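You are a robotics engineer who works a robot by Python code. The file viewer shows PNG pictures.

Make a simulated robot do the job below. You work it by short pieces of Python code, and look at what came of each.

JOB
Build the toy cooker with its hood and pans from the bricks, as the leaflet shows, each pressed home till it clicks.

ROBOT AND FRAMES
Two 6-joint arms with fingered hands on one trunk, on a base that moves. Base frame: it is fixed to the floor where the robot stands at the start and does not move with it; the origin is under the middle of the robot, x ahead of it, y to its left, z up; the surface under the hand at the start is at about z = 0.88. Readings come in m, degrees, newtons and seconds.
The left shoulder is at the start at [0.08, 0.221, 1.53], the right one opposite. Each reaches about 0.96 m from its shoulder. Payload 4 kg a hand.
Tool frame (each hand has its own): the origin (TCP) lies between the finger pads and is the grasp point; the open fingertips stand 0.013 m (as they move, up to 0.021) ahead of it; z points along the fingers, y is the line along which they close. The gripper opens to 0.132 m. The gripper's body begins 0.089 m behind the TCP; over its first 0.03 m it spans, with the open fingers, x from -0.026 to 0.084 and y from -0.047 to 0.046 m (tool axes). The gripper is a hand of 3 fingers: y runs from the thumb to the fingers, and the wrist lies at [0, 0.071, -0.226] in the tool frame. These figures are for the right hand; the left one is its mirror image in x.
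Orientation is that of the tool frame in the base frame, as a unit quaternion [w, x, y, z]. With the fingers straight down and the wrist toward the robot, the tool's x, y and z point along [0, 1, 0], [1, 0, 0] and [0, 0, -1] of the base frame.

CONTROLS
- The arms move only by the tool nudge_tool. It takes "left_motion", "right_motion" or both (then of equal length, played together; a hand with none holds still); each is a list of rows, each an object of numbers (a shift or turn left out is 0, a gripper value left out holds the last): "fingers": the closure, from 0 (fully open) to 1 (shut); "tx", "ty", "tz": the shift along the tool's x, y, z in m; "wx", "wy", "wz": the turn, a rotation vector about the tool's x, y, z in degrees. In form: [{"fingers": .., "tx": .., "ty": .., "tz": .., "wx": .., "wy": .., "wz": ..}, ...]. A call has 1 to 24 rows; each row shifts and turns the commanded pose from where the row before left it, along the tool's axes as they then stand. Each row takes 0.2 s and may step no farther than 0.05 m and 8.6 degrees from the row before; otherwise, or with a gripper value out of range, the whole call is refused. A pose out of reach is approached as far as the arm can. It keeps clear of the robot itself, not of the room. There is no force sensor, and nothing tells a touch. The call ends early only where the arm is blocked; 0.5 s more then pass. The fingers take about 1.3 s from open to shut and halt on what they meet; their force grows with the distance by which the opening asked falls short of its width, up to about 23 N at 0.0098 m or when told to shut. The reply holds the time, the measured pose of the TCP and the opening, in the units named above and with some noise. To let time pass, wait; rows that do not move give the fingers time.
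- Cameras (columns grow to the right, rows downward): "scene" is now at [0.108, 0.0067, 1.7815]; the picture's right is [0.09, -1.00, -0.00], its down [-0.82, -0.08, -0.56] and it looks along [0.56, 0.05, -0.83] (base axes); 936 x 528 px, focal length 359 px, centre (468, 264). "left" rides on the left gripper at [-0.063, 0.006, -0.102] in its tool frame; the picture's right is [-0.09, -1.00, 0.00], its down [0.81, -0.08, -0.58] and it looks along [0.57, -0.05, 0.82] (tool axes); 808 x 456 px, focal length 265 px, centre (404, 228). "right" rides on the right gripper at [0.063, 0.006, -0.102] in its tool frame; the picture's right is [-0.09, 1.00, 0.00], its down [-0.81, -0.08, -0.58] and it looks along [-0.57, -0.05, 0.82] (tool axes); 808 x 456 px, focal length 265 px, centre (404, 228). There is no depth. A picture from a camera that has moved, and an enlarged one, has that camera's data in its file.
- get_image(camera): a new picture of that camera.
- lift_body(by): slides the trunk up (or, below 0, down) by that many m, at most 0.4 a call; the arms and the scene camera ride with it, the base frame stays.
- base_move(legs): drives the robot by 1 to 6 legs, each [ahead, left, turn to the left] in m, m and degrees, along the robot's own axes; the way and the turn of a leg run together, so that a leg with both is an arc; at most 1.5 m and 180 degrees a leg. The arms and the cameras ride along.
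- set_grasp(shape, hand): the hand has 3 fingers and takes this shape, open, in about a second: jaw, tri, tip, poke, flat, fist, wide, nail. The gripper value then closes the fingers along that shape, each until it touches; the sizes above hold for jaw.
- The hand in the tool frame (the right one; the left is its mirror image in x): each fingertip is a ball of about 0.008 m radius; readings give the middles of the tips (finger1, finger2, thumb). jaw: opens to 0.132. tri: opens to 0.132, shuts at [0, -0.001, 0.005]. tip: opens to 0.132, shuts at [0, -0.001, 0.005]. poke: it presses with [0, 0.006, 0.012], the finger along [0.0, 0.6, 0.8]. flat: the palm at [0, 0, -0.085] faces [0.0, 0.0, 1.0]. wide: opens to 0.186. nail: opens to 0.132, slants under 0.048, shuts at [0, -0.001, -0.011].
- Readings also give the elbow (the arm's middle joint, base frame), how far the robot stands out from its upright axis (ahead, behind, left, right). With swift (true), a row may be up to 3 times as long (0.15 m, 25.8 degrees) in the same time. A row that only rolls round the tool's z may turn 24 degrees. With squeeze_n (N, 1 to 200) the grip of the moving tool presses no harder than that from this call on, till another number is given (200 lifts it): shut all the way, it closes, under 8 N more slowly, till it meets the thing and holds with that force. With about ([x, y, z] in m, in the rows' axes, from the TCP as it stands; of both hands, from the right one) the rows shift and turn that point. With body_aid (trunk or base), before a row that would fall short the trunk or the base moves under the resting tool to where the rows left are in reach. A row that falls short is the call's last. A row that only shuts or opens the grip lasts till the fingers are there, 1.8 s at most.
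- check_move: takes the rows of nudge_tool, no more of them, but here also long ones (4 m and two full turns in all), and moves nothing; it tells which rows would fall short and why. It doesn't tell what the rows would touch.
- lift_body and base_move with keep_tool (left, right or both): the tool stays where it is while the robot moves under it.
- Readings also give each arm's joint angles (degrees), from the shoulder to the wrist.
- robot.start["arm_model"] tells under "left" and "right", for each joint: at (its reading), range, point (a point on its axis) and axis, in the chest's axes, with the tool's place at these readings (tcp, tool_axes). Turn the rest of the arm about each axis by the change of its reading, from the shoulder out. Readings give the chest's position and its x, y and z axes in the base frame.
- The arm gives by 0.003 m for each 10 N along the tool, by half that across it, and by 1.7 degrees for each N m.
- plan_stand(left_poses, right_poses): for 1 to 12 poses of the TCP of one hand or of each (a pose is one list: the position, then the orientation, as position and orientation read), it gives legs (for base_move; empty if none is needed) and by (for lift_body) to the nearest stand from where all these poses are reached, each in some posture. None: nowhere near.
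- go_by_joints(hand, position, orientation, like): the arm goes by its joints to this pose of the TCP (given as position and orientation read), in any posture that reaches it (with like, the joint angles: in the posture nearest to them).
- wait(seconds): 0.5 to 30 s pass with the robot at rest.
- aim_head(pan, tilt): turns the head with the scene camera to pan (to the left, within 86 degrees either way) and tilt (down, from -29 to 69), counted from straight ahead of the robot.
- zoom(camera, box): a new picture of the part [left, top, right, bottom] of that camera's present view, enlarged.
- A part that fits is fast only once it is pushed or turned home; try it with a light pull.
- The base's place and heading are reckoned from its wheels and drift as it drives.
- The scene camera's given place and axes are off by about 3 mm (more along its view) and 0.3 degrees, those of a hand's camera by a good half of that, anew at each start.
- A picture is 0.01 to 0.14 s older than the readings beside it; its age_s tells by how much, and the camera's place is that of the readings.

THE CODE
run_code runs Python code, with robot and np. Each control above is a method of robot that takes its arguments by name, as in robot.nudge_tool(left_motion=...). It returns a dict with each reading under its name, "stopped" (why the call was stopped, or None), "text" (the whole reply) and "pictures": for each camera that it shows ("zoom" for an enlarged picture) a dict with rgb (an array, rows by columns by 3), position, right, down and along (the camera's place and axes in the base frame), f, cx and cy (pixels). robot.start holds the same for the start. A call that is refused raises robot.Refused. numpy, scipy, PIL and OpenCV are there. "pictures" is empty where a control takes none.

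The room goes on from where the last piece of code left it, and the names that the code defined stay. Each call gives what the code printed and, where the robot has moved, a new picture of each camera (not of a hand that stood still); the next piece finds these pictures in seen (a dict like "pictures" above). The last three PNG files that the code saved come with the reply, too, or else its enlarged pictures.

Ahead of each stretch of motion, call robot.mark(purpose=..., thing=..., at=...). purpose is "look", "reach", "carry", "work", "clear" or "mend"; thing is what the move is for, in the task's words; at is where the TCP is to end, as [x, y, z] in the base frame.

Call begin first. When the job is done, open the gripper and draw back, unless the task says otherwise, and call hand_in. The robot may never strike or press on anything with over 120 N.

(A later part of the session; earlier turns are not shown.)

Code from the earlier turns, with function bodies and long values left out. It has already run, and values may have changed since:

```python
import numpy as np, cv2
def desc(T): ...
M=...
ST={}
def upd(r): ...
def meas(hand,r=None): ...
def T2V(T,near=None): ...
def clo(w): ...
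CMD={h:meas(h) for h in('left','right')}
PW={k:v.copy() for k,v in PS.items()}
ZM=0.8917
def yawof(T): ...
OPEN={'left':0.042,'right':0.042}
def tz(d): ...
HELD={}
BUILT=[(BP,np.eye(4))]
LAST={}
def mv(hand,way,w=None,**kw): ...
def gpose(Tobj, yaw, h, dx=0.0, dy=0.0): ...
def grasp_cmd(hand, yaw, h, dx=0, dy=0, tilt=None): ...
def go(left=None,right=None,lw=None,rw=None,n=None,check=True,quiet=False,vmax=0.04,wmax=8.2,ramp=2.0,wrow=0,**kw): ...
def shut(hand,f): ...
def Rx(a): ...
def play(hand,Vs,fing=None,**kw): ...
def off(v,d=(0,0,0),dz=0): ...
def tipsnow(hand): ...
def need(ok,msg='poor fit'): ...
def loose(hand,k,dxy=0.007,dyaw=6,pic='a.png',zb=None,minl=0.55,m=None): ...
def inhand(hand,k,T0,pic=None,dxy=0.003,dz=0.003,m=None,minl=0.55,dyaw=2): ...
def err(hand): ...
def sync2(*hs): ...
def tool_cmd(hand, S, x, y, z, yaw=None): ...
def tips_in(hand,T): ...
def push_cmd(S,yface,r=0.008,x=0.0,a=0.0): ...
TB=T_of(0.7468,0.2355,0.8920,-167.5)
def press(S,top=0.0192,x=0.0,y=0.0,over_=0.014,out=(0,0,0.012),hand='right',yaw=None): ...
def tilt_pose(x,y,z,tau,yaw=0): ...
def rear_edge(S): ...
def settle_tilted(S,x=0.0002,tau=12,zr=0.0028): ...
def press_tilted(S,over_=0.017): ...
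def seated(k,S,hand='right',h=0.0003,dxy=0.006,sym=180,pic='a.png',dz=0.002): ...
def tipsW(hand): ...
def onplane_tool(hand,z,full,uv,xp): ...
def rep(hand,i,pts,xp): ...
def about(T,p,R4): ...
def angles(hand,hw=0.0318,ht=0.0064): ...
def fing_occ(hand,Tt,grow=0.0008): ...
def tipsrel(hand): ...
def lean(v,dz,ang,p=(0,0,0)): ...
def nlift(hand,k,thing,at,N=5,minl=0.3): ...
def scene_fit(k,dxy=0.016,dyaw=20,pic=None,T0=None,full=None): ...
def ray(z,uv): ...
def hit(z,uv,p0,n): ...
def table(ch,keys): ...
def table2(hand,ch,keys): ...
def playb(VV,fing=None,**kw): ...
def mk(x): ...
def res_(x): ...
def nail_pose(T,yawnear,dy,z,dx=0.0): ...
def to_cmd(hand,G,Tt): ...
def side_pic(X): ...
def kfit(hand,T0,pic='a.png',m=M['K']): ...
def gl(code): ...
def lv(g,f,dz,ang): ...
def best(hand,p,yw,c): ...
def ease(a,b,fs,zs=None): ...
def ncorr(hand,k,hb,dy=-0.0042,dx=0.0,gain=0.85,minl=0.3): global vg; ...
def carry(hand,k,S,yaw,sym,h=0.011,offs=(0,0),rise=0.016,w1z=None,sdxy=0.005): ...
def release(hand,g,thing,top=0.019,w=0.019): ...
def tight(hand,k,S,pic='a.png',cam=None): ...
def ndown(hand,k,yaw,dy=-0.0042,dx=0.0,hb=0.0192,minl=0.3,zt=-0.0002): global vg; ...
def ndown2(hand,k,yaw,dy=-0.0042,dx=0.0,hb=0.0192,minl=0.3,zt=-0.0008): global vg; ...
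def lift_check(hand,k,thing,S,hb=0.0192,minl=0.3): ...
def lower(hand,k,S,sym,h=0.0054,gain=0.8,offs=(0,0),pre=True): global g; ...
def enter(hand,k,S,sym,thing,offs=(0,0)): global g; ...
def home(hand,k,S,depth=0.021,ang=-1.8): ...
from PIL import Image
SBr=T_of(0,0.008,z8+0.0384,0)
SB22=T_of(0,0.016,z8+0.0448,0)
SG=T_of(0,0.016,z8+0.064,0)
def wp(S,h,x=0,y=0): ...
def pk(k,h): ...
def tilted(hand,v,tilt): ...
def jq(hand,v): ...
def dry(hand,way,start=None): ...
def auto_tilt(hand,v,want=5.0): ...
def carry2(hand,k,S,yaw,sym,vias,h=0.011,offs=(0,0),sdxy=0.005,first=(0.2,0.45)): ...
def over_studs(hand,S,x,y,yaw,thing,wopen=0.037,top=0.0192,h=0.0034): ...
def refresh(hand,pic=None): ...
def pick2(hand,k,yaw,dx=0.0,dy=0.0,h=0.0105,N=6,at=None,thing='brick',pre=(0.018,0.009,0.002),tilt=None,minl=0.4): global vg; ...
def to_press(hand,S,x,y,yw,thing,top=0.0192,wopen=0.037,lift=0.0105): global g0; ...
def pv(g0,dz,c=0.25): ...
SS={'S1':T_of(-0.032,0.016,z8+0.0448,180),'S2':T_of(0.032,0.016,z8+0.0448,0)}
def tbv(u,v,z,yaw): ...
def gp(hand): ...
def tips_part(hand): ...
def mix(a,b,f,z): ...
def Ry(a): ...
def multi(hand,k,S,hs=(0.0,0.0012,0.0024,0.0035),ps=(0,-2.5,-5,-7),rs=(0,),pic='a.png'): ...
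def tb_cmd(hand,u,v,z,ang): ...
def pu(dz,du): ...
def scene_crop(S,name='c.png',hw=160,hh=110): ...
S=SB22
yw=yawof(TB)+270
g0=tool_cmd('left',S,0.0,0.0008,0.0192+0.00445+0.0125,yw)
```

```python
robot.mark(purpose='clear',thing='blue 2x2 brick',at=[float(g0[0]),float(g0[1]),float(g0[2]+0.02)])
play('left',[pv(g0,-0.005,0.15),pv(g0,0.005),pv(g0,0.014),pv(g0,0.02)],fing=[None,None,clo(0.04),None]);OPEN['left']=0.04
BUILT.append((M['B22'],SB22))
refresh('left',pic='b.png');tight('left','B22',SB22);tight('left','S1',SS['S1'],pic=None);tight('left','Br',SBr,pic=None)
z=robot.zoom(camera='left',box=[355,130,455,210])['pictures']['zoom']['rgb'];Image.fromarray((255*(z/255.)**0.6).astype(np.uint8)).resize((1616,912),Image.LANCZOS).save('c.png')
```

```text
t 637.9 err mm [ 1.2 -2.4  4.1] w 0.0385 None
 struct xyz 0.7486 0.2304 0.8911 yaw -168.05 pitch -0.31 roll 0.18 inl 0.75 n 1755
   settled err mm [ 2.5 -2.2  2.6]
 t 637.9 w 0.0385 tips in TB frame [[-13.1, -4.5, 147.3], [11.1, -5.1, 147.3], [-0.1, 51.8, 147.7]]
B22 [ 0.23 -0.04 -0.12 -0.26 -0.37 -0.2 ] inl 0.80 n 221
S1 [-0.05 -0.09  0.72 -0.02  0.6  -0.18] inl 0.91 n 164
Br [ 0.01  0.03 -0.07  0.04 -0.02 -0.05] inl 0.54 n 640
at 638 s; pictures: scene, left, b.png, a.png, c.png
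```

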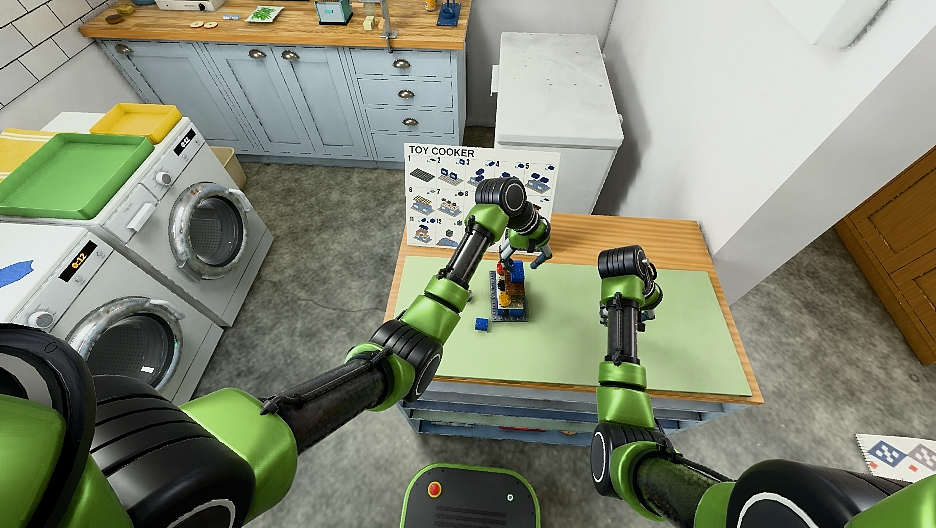

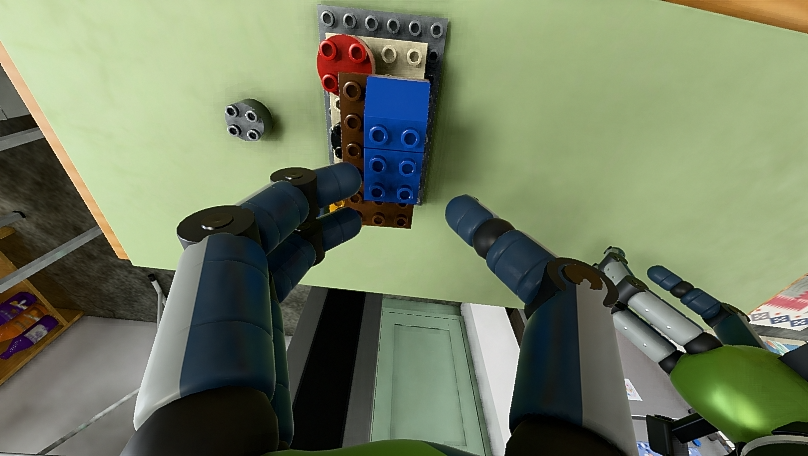

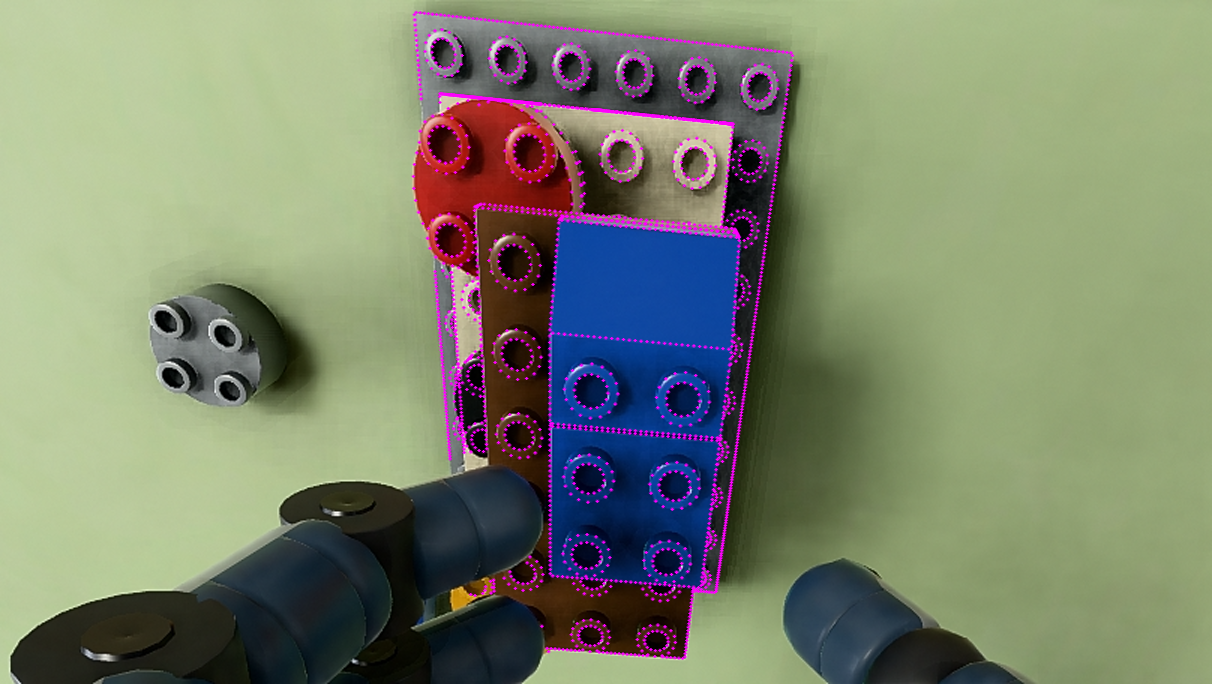

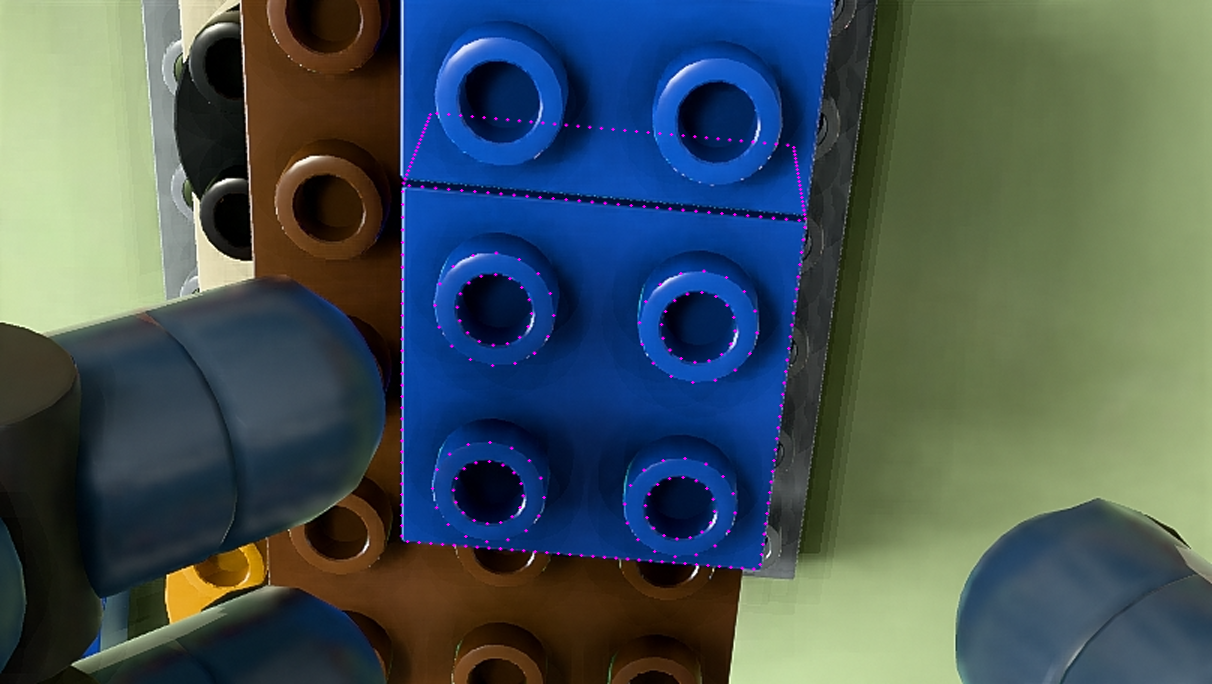

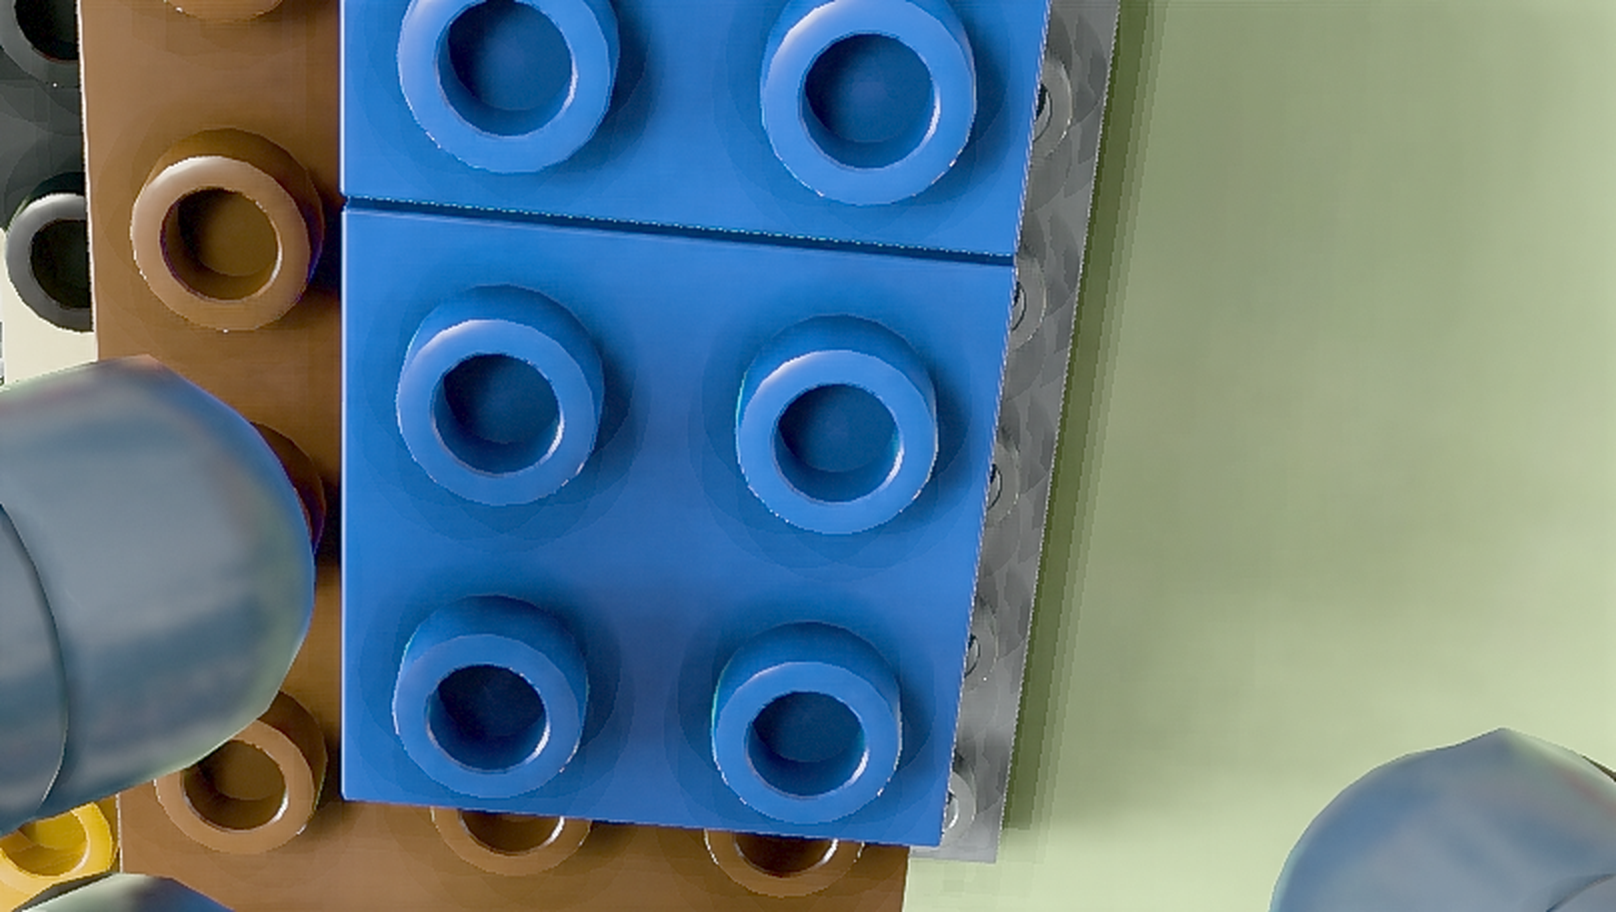

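```python
T=PW['G'].copy();T[1,3]+=0.002
print('G in TB',desc(np.linalg.inv(TB)@T),'| S2 in TB',desc(np.linalg.inv(TB)@PW['S2']))
vgv=gpose(T,yawof(T)+90,0.0105+0.023,dy=-0.0012)
v0=T2V(CMD['left'],101)
w1=v0*0.45+vgv*0.55;w1[2]=v0[2]+0.001
w2=vgv.copy();w2[1]+=0.004;w2[2]=0.985
dry('left',[w1,w2,vgv])
robot.mark(purpose='reach',thing='grey round brick',at=[float(T[0,3]),float(T[1,3]),float(ZM+0.0165)])
mv('left',[w1,w2,vgv])
loose('left','G',minl=0.4)
```

```text
G in TB xyz 0.0050 -0.1136 0.0009 yaw 171.27 pitch -0.28 roll 0.22 | S2 in TB xyz 0.0874 -0.0750 0.0003 yaw 172.05 pitch -0.29 roll 0.22
7 rows
0 [0.748, 0.228, 1.041, 99.998, 0.141, 0.584] ([-22, 30, 76, 36, -88, 120], 27.4)
2 [0.731, 0.298, 1.037, 95.777, 0.053, 0.221] ([-15, 25, 83, 39, -95, 113], 19.5)
4 [0.72, 0.343, 0.985, 93.215, 0.0, 0.0] ([-10, 22, 79, 40, -94, 102], 20.6)
6 [0.72, 0.339, 0.93, 93.215, 0.0, 0.0] ([-10, 22, 70, 40, -87, 97], 27.9)
 t 639.8 left 7 rows; meas [ 0.7215  0.3374  0.9316 93.2077  0.0064 -0.229 ] err mm [ 1.3 -1.9  1.4] w 0.0391 chest z 1.5124
  G xyz 0.7208 0.3408 0.8907 yaw 3.08 pitch 0.00 roll 0.00 | tool xyz 0.0003 0.0030 0.0407 yaw -179.82 pitch -0.10 roll -179.97 inl 0.83
at 640 s; pictures: scene, left, a.png
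```

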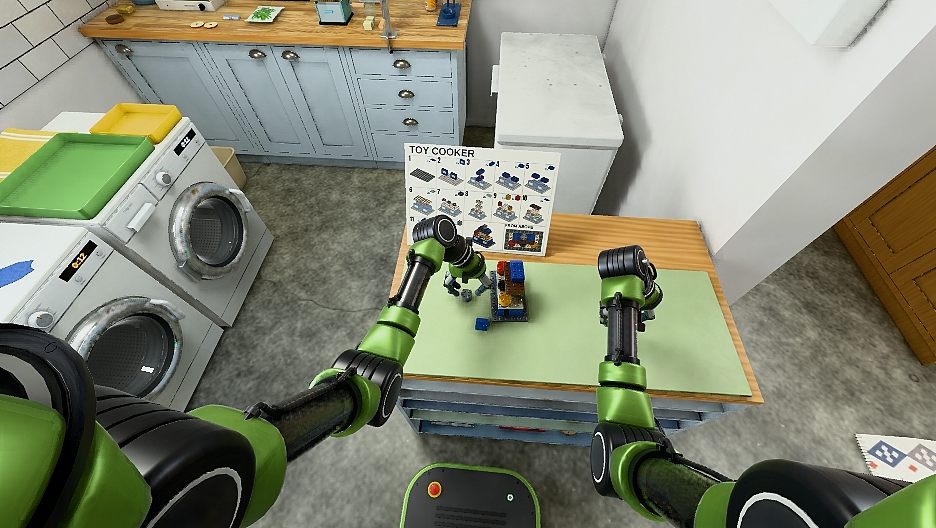

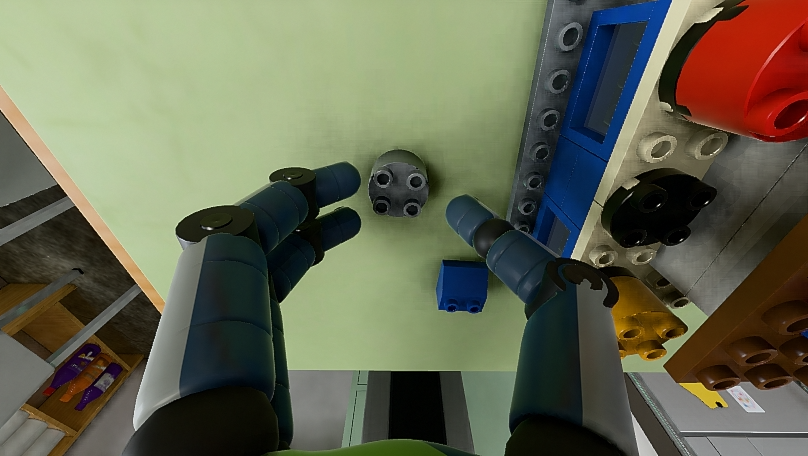

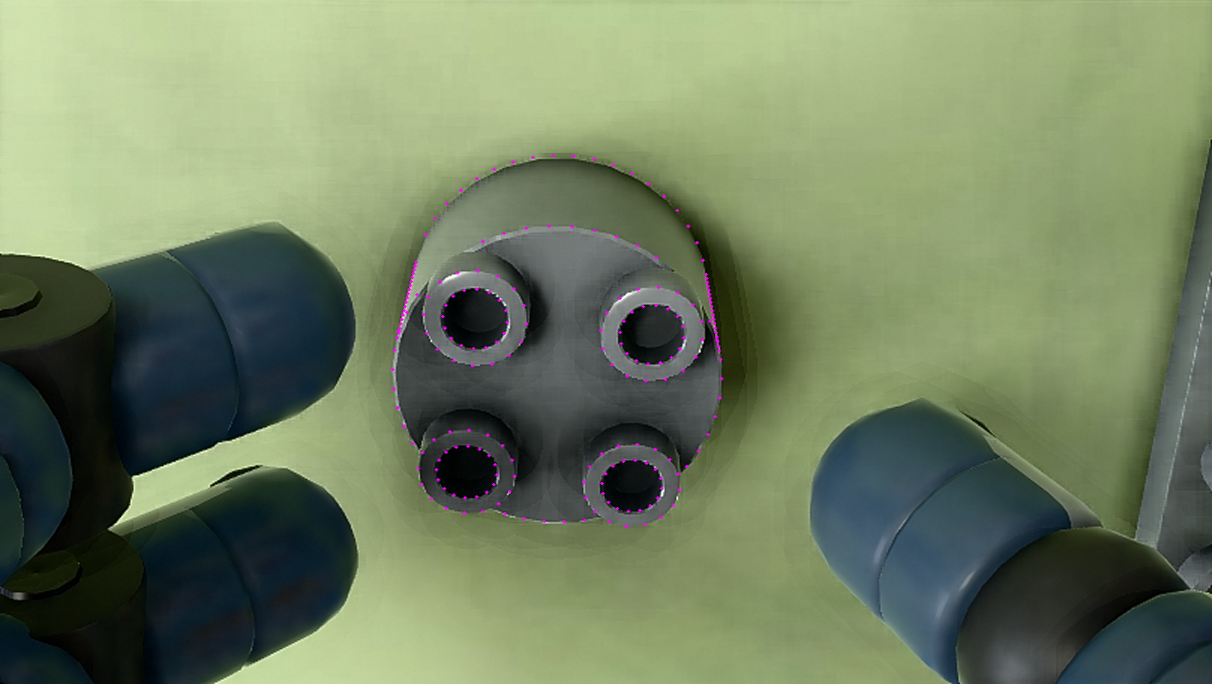

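```python
L0=dict(LAST);loose('left','S2',minl=0.4,pic=None);LAST.update(L0)
T=PW['G']
pick2('left','G',yawof(T)+90,dy=-0.0012,h=0.012,thing='grey round brick',at=[float(x) for x in wp(SG,0.017)],pre=(0.016,0.007,0.002))
```

```text
S2 xyz 0.6478 0.2844 0.8908 yaw 3.61 pitch 0.00 roll 0.00 | tool xyz 0.0764 -0.0491 0.0406 yaw 179.66 pitch -0.10 roll -179.97 inl 0.67
 t 641.2 err mm [-0.1 -0.3  2.3] w 0.0391 None
 t 642.5 w 0.0234 tips [[-0.0125, 0.0208, 0.0059], [0.0122, 0.0196, 0.0044], [0.0002, -0.02, 0.0047]] gap 0.0232 None
 world xyz 0.7215 0.3422 0.8917 yaw 2.89 pitch 0.93 roll -1.07 | tool xyz -0.0004 0.0018 0.0177 yaw -179.64 pitch -1.18 roll 179.01 inl 0.88 [[-12.5, 20.8, 5.9], [12.2, 19.6, 4.4], [0.2, -20.0, 4.7]]
   settled err mm [ 1.4 -0.7  2.9]
 t 643.3 err mm [-0.1 -1.4  2.3] w 0.0237 None
 world xyz 0.7215 0.3414 0.8995 yaw 2.90 pitch 1.24 roll -1.08 | tool xyz -0.0003 0.0018 0.0176 yaw -179.61 pitch -1.45 roll 178.92 inl 0.89 [[-12.5, 20.8, 5.9], [12.2, 19.6, 4.4], [0.2, -20.0, 4.7]]
   settled err mm [ 1.4 -1.5  1.7]
   tips from part origin, tool axes, height mm [[-12.2, 19.0, 11.7], [12.5, 17.8, 13.2], [0.5, -21.8, 12.9]]
at 643 s; pictures: scene, left, b.png, a.png
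```

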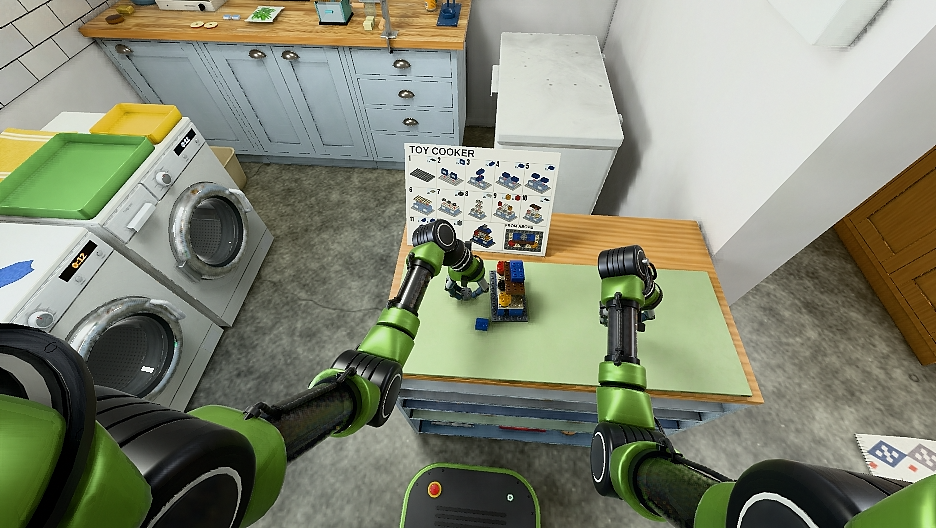

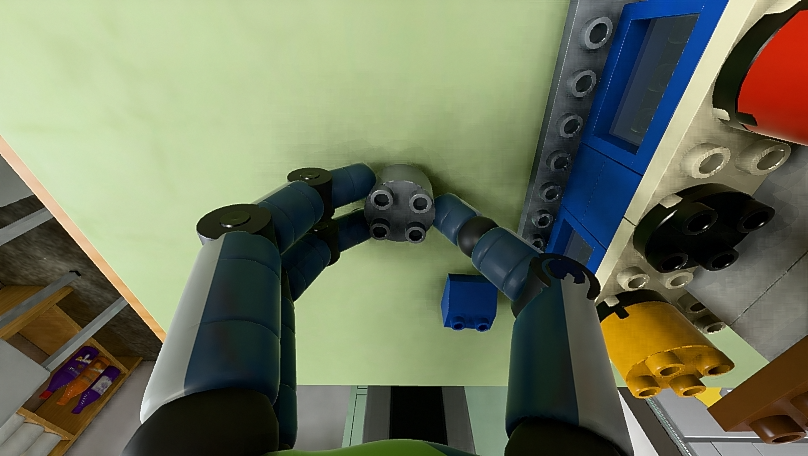

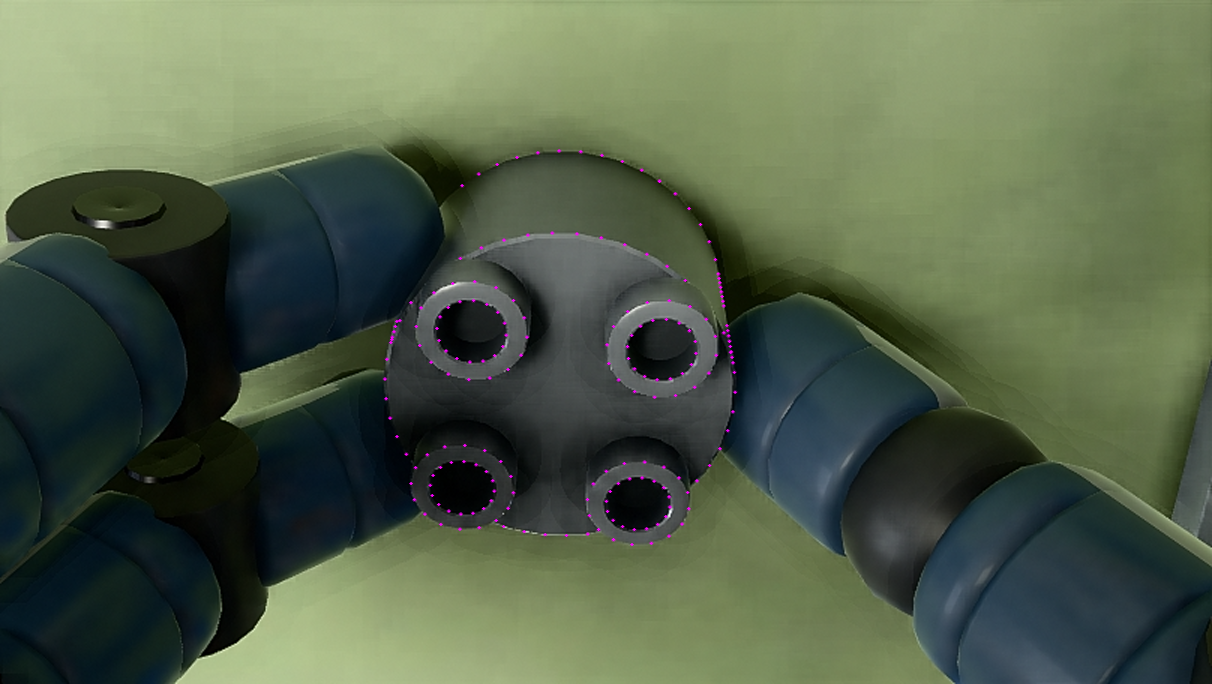

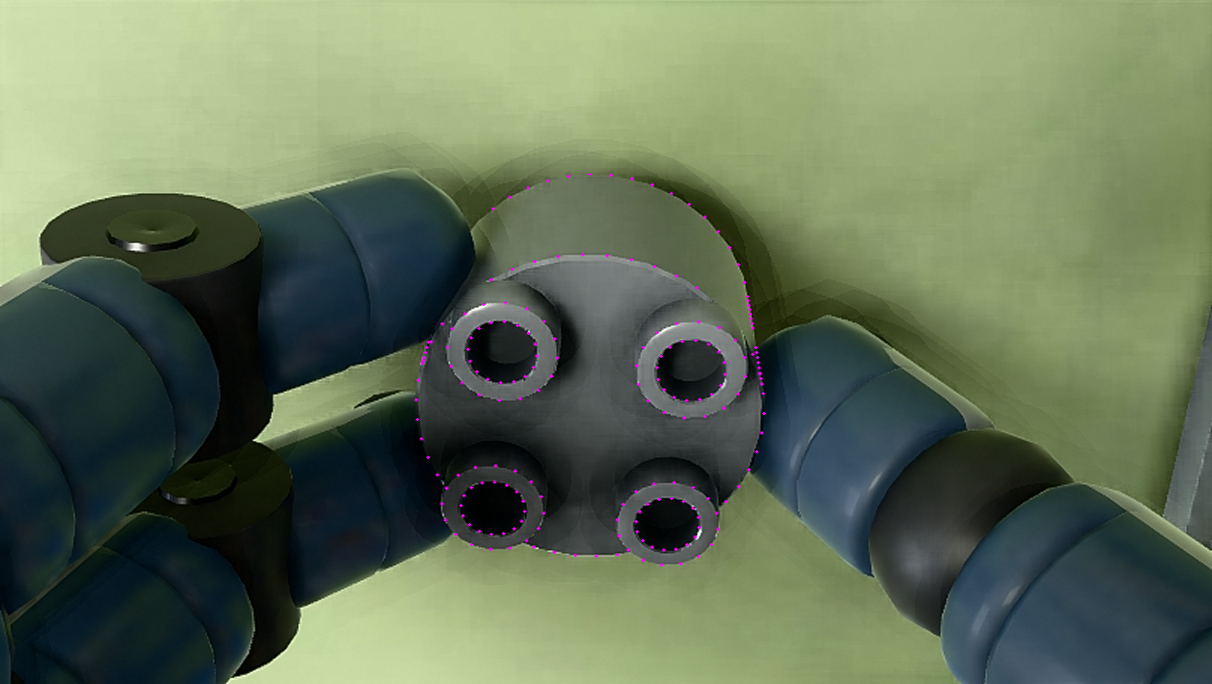

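```python
robot.mark(purpose='carry',thing='grey round brick',at=[float(x) for x in wp(SG,0.017)])
r=upd(robot.lift_body(by=0.05));print(r['clock'],r['chest position'],r['stopped'])
sync2();print(T2V(CMD['left'],93).round(4),T2V(CMD['right'],94).round(4))
T=PW['S2'];vs=gpose(T,yawof(T)+90,0.0105+0.024,dx=0.0,dy=0.002)
r0=T2V(CMD['right'],94);l0=T2V(CMD['left'],93)
Rw=[np.array([0.655,0.06,1.003,94,0,0]),np.array([0.628,0.19,0.998,94,0,0]),np.array([0.636,0.275,0.972,93.8,0,0]),vs]
Lw=[np.array([0.73,0.44,0.965,95,0,0]),np.array([0.74,0.53,0.96,98,0,0])]
dry('right',Rw);dry('left',Lw)
```

```text
644.6 [0.1499, 0.2197, 1.5633] None
[ 0.7201  0.3402  0.9676 93.1767 -0.0034 -0.1513] [ 0.7015 -0.0504  1.0032 93.9791 -0.0813  0.206 ]
11 rows
0 [0.693, -0.033, 1.003, 93.984, -0.062, 0.157] ([3, 9, 92, -41, -99, -97], 16.5)
2 [0.662, 0.038, 1.003, 93.999, -0.004, 0.011] ([-7, 6, 96, -41, -105, -90], 9.6)
4 [0.64, 0.113, 1.002, 94.0, 0.0, 0.0] ([-18, 7, 95, -40, -112, -82], 3.0)
6 [0.628, 0.189, 0.998, 94.0, 0.0, 0.0] ([-27, 11, 89, -38, -117, -73], -1.6)
8 [0.633, 0.264, 0.98, 93.857, 0.0, 0.0] ([-34, 19, 75, -35, -116, -62], -0.8)
10 [0.648, 0.286, 0.931, 93.606, 0.0, 0.0] ([-35, 25, 57, -32, -107, -55], 8.1)
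6 rows
0 [0.722, 0.359, 0.967, 93.413, -0.002, -0.109] ([-8, 22, 68, 40, -86, 94], 28.6)
2 [0.729, 0.435, 0.965, 94.887, -0.0, -0.001] ([0, 24, 65, 40, -90, 88], 25.1)
4 [0.738, 0.511, 0.961, 97.25, 0.0, 0.0] ([8, 28, 58, 40, -91, 82], 23.8)
5 [0.74, 0.53, 0.96, 98.0, 0.0, 0.0] ([10, 29, 56, 40, -91, 80], 23.9)
at 645 s; pictures: scene, right, left
```

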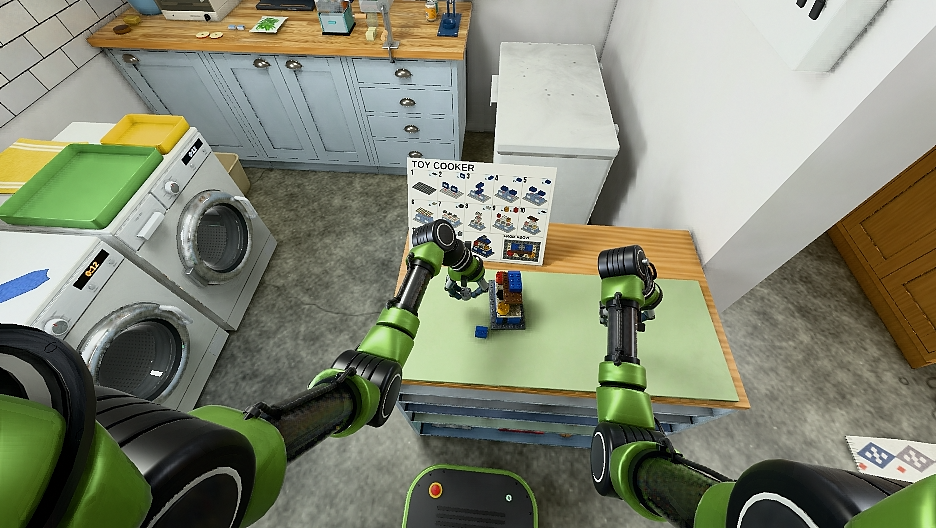

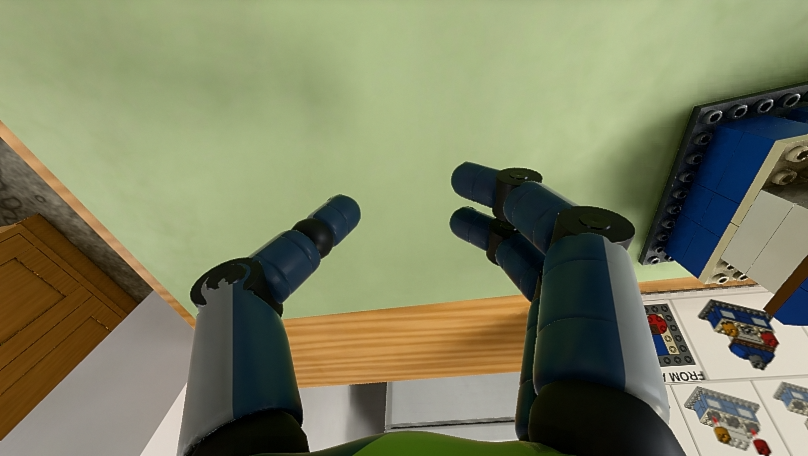

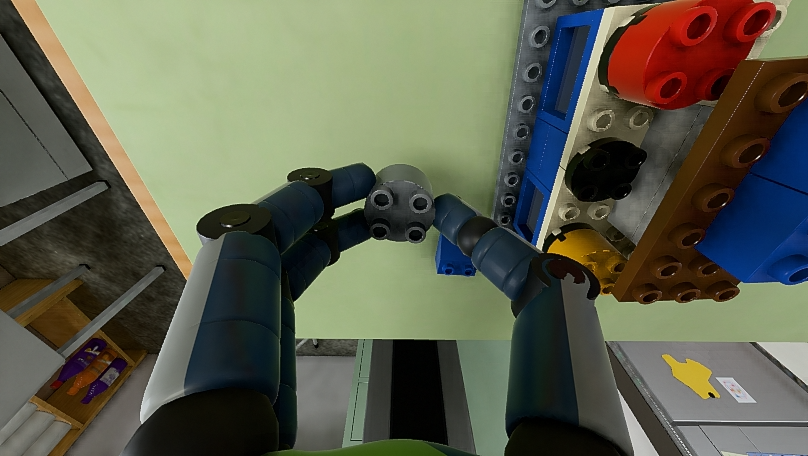

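```python
z=robot.zoom(camera='left',box=[660,90,808,300])['pictures']['zoom']['rgb'];Image.fromarray((255*(z/255.)**0.55).astype(np.uint8)).save('a.png')
z=robot.zoom(camera='right',box=[700,180,808,330])['pictures']['zoom']['rgb'];Image.fromarray((255*(z/255.)**0.6).astype(np.uint8)).save('b.png')
Rw=[np.array([0.65,0.06,0.985,98,0,0]),np.array([0.622,0.19,0.962,101,0,0]),np.array([0.632,0.272,0.947,97,0,0]),vs]
dry('right',Rw)
```

```text
11 rows
0 [0.692, -0.035, 1.001, 94.656, -0.063, 0.161] ([3, 9, 92, -41, -98, -98], 17.3)
2 [0.66, 0.031, 0.99, 97.115, -0.007, 0.018] ([-7, 5, 95, -41, -101, -92], 13.5)
4 [0.638, 0.101, 0.978, 99.241, 0.0, 0.0] ([-17, 4, 94, -40, -105, -84], 9.8)
6 [0.623, 0.172, 0.965, 100.898, 0.0, 0.0] ([-26, 7, 88, -39, -108, -76], 6.8)
8 [0.626, 0.245, 0.954, 99.196, 0.0, 0.0] ([-34, 15, 76, -36, -110, -66], 5.0)
10 [0.648, 0.286, 0.931, 93.606, 0.0, 0.0] ([-35, 25, 57, -32, -107, -55], 8.1)
at 645 s; pictures: a.png, b.png
```

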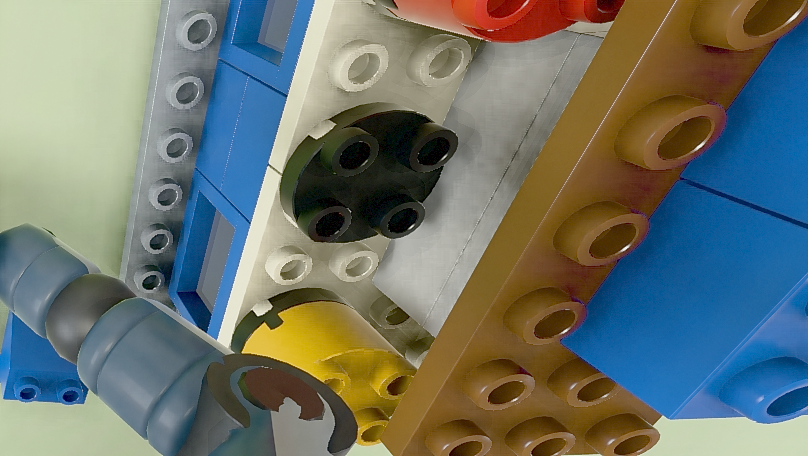

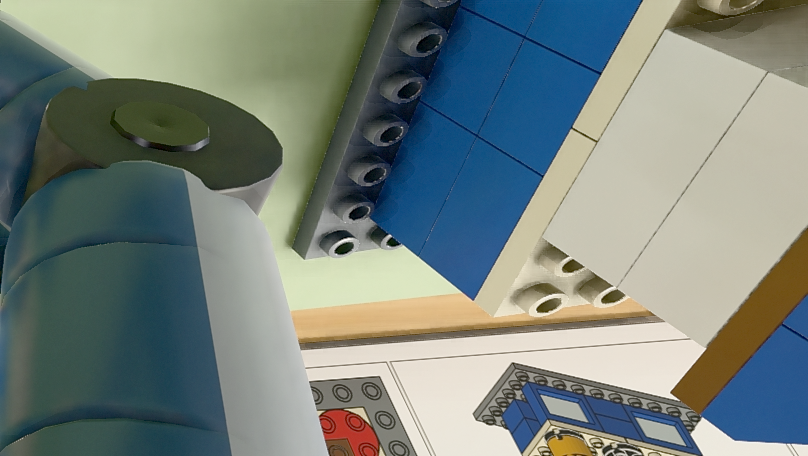

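```python
T=PW['S2'];robot.mark(purpose='reach',thing='second blue slope brick',at=[float(T[0,3]),float(T[1,3]),float(ZM+0.015)])
go(left=Lw,right=Rw,n=12)
T=loose('right','S2',minl=0.4,pic='a.png');refresh('right',pic='b.png');print('S2 in TB',desc(np.linalg.inv(TB)@PW['S2']))
```

```text
t 648.4 left 12 rows; meas [ 0.7406  0.5287  0.9578 98.0243  0.2205  0.1303] err mm [ 0.6 -1.3 -2.2] w 0.0237 chest z 1.5621
 t 648.4 right 12 rows; meas [ 0.6503  0.2887  0.9299 93.3222  0.1178 -0.1112] err mm [ 2.6  2.3 -1.3] w 0.0435 chest z 1.5621
  S2 xyz 0.6493 0.2829 0.8913 yaw 4.06 pitch 0.00 roll 0.00 | tool xyz 0.0013 -0.0037 0.0389 yaw 179.30 pitch -0.16 roll -179.98 inl 0.72
 struct xyz 0.7496 0.2289 0.8925 yaw -168.11 pitch -0.11 roll 0.03 inl 0.46 n 1708
   settled err mm [ 2.6  0.3 -1. ]
 t 648.4 w 0.0435 tips in TB frame [[92.8, -107.7, 32.2], [69.4, -103.7, 32.5], [89.8, -46.9, 33.4]]
S2 in TB xyz 0.0871 -0.0735 -0.0013 yaw 172.17 pitch -0.11 roll 0.05
at 648 s; pictures: scene, right, left, a.png, b.png
```

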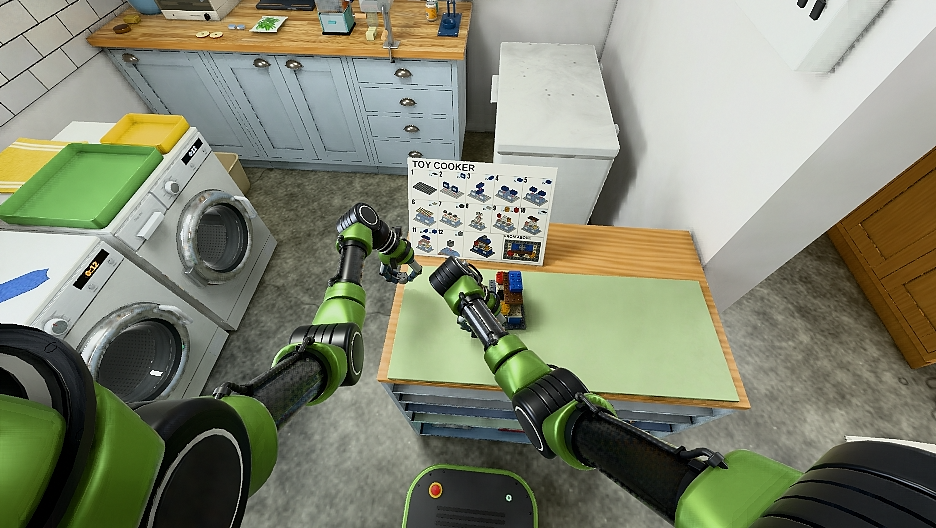

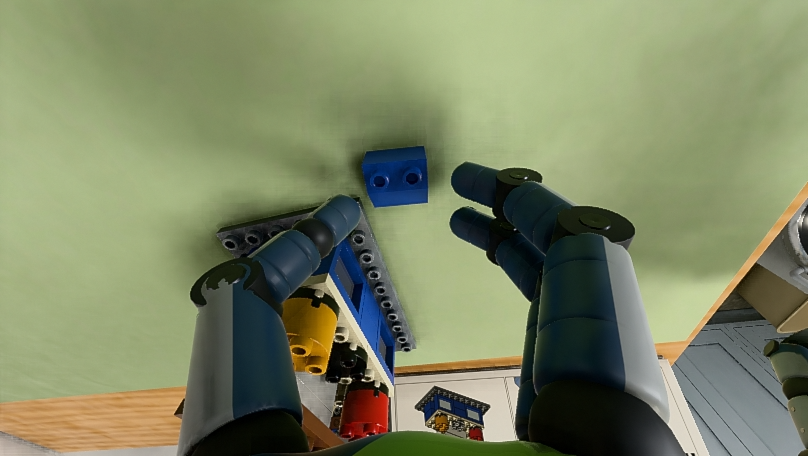

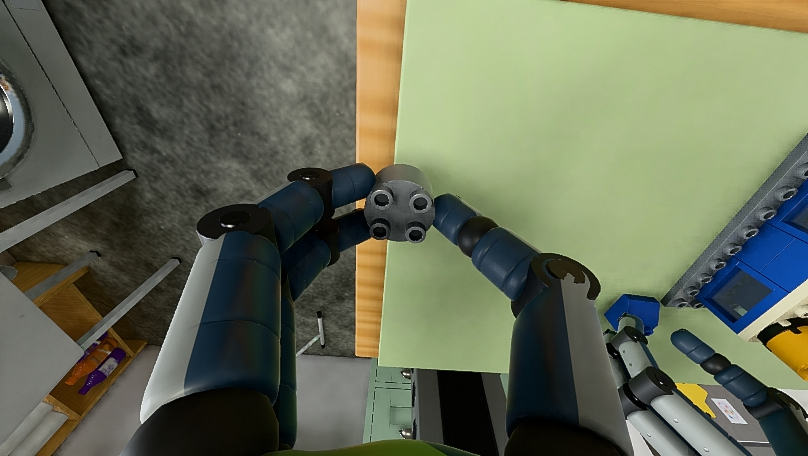

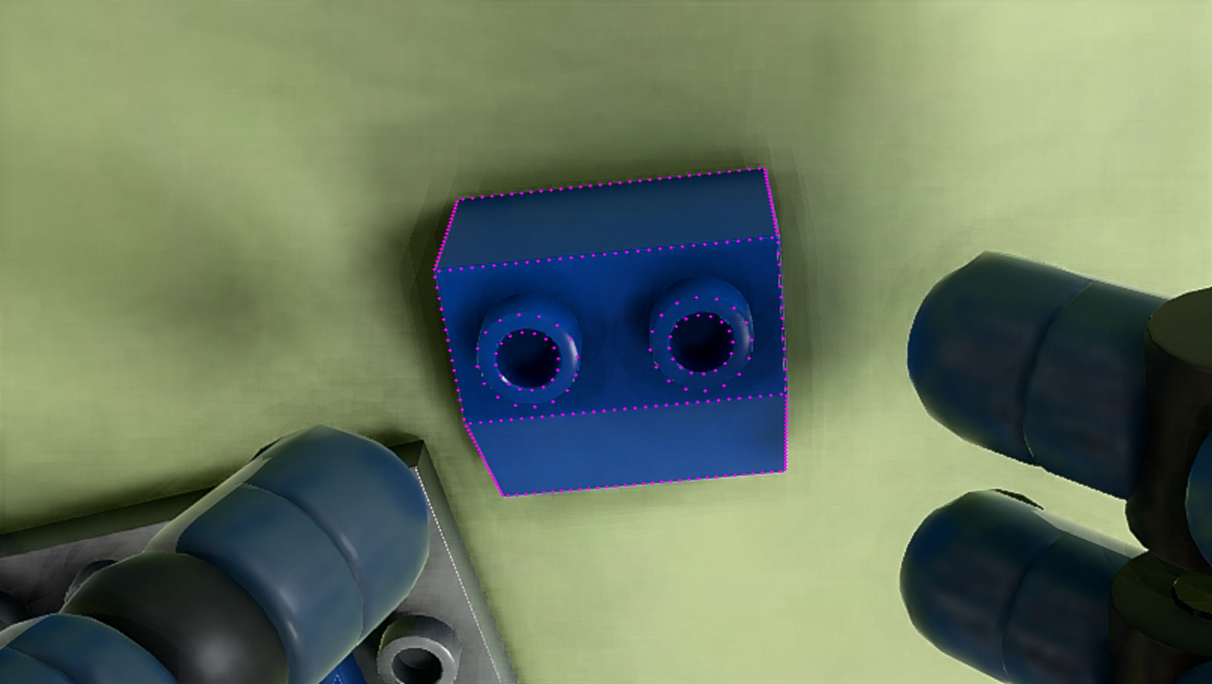

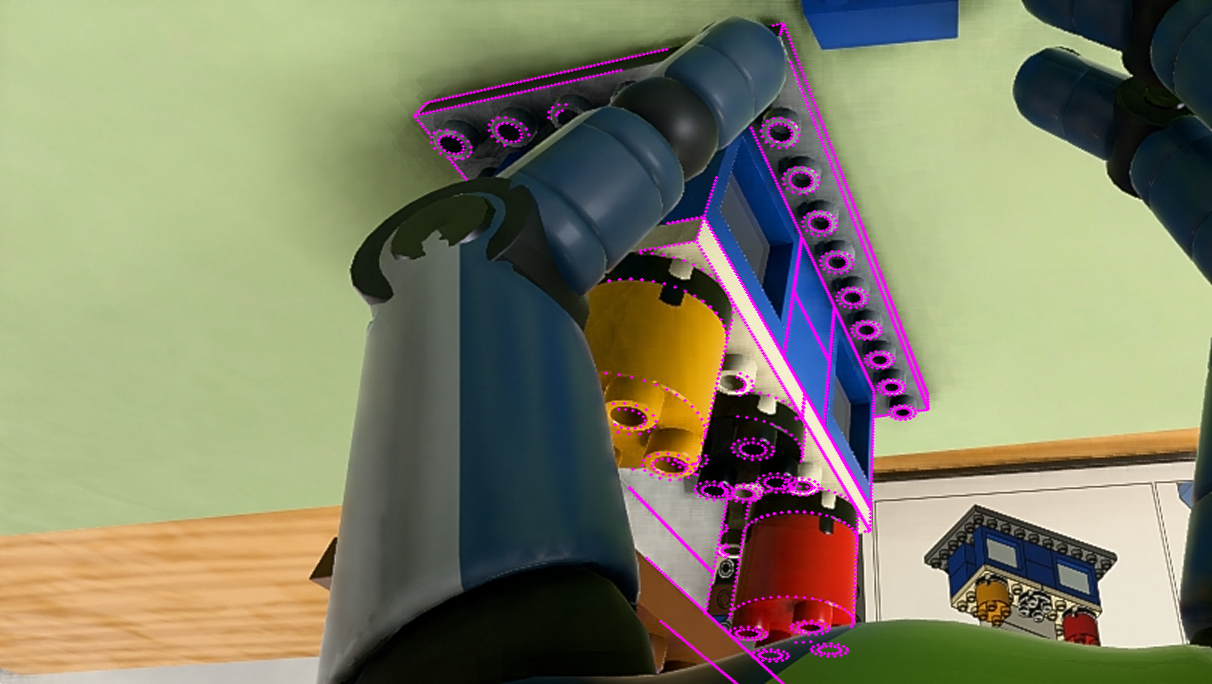

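```python
L0=dict(LAST);inhand('left','G',meas('left')@HELD['left'],pic=None,dxy=0.003,dz=0.002,minl=0.3)
T=loose('right','S2',minl=0.4,pic=None,dxy=0.002,dyaw=2)
vg=grasp_cmd('right',yawof(T)+90,0.0105,dx=0.0005,dy=0.0008,tilt=Rx(1.5));print(jq('right',vg),jq('right',off(vg,dz=0.016)))
play('right',[off(vg,dz=0.016),off(vg,dz=0.008),off(vg,dz=0.002),vg])
T=inhand('right','S2',T,pic='a.png',dxy=0.002,dz=0.002,minl=0.3);err('right');print((tips_part('right')*1000).round(1))
```

```text
world xyz 0.7393 0.5307 0.9404 yaw 7.55 pitch 1.79 roll -0.78 | tool xyz -0.0003 0.0018 0.0177 yaw -179.56 pitch -1.66 roll 178.99 inl 0.88 [[-12.5, 20.8, 5.9], [12.2, 19.6, 4.4], [0.2, -20.0, 4.7]]
  S2 xyz 0.6492 0.2829 0.8914 yaw 3.99 pitch 0.00 roll 0.00 | tool xyz 0.0013 -0.0037 0.0388 yaw 179.37 pitch -0.16 roll -179.98 inl 0.73
([-35, 26, 51, -32, -103, -53], 11.5) ([-35, 25, 56, -33, -106, -55], 8.6)
 t 650.4 err mm [ 1.7  0.6 -0. ] w 0.0435 None
 world xyz 0.6503 0.2854 0.8910 yaw 3.71 pitch -0.68 roll -0.06 | tool xyz -0.0016 0.0006 0.0167 yaw -179.93 pitch 0.48 roll -178.51 inl 0.88 [[11.9, 29.2, 5.4], [-11.8, 28.7, 5.2], [-0.1, -30.5, 4.2]]
   settled err mm [ 2.6  1.7 -0.2]
[[-13.4  28.9  10.6]
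 [ 10.3  28.4  10.7]
 [ -1.3 -30.7  13.3]]
at 650 s; pictures: scene, right, a.png
```

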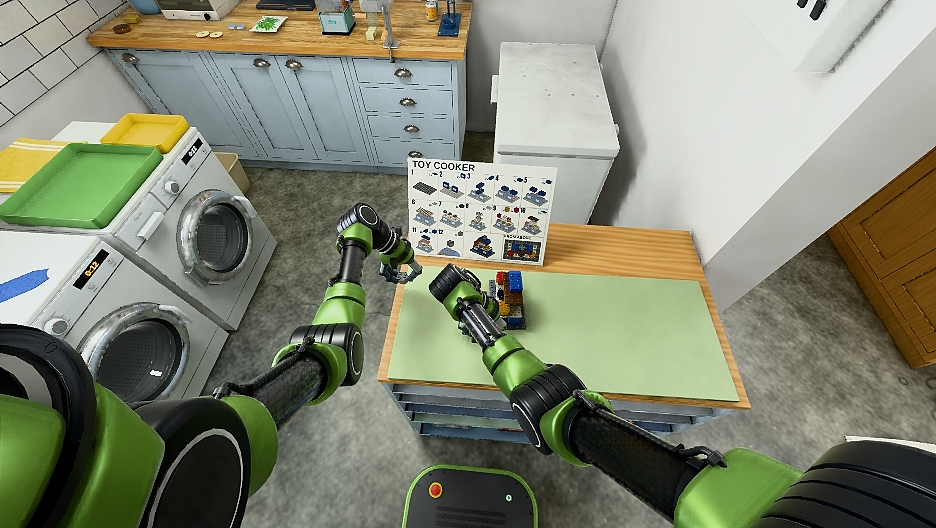

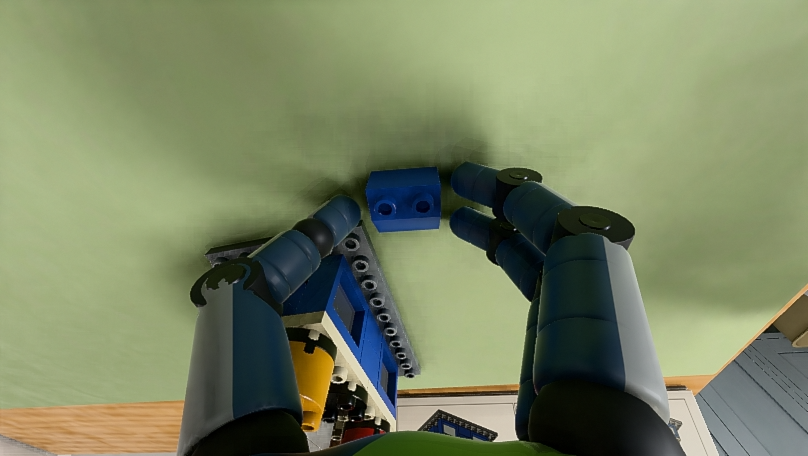

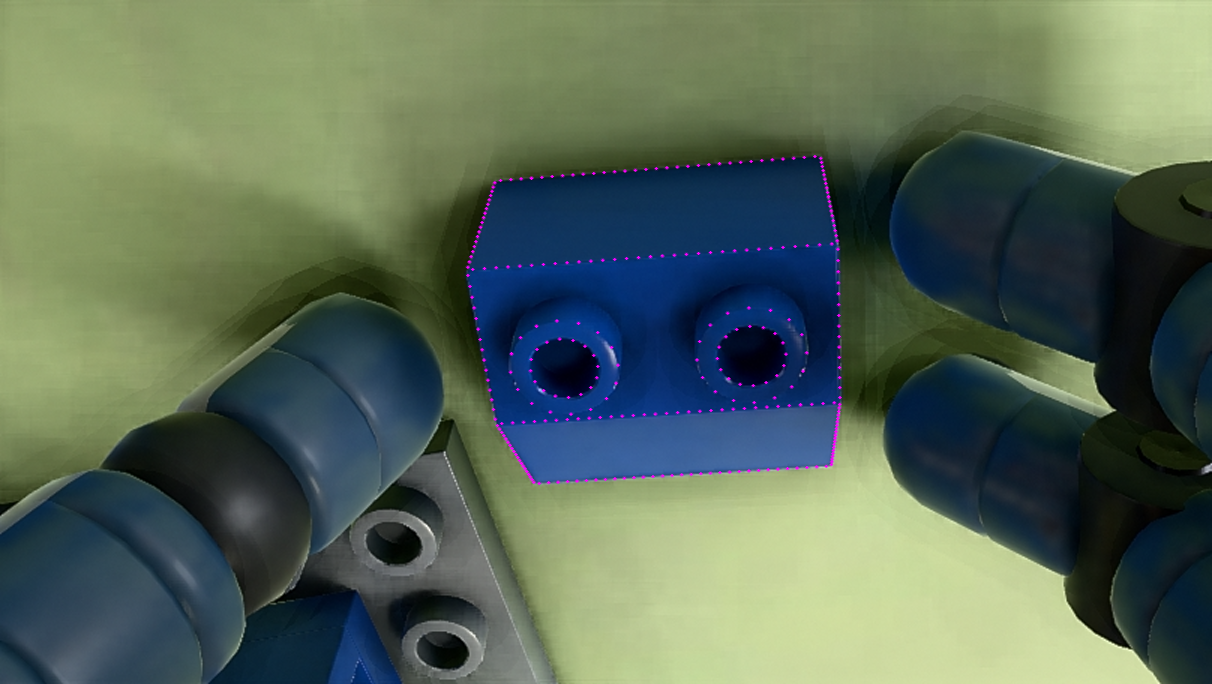

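```python
vg=off(vg,CMD['right'][:3,:3]@np.array([-0.0008,0.0006,0.0007]))
play('right',[vg]);shut('right',6)
T=inhand('right','S2',LAST['T'],pic='b.png',dxy=0.003,dz=0.002,minl=0.3,dyaw=4);err('right');print((tips_part('right')*1000).round(1))
need(abs(HELD['right'][2,3]-0.016)<0.002 and ST['right_grip_width']>0.026)
robot.mark(purpose='carry',thing='second blue slope brick',at=[float(x) for x in wp(SS['S2'],0.016)])
play('right',[off(vg,dz=0.003),off(vg,dz=0.009)])
T=inhand('right','S2',tz(0.008)@LAST['T'],pic='a.png',dxy=0.003,dz=0.004,minl=0.3);err('right');print((tips_part('right')*1000).round(1))
```

```text
t 651.0 err mm [1.1 1.4 1.1] w 0.0435 None
 t 652.2 w 0.0281 tips [[0.012, 0.0232, 0.0048], [-0.0124, 0.0219, 0.0059], [0.0003, -0.0219, 0.0036]] gap 0.0275 None
 world xyz 0.6490 0.2854 0.8916 yaw 2.99 pitch -0.54 roll -1.14 | tool xyz -0.0014 0.0004 0.0157 yaw -179.07 pitch 0.42 roll -179.55 inl 0.87 [[12.0, 23.2, 4.8], [-12.4, 21.9, 5.9], [0.3, -21.9, 3.6]]
   settled err mm [0.8 1.4 0.1]
[[-13.7  22.7  10.8]
 [ 10.8  21.8   9.6]
 [ -1.2 -22.2  12.3]]
 t 653.1 err mm [1.3 2.  0.9] w 0.028 None
 world xyz 0.6486 0.2845 0.8997 yaw 2.87 pitch -0.39 roll -1.32 | tool xyz -0.0014 0.0002 0.0160 yaw -179.02 pitch 0.14 roll -179.81 inl 0.85 [[12.0, 23.2, 4.8], [-12.4, 21.9, 5.9], [0.4, -22.4, 3.6]]
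   settled err mm [ 0.3  0.6 -0.6]
[[-13.8  22.8  11.1]
 [ 10.6  21.9  10. ]
 [ -1.4 -22.6  12.5]]
at 653 s; pictures: scene, right, b.png, a.png
```

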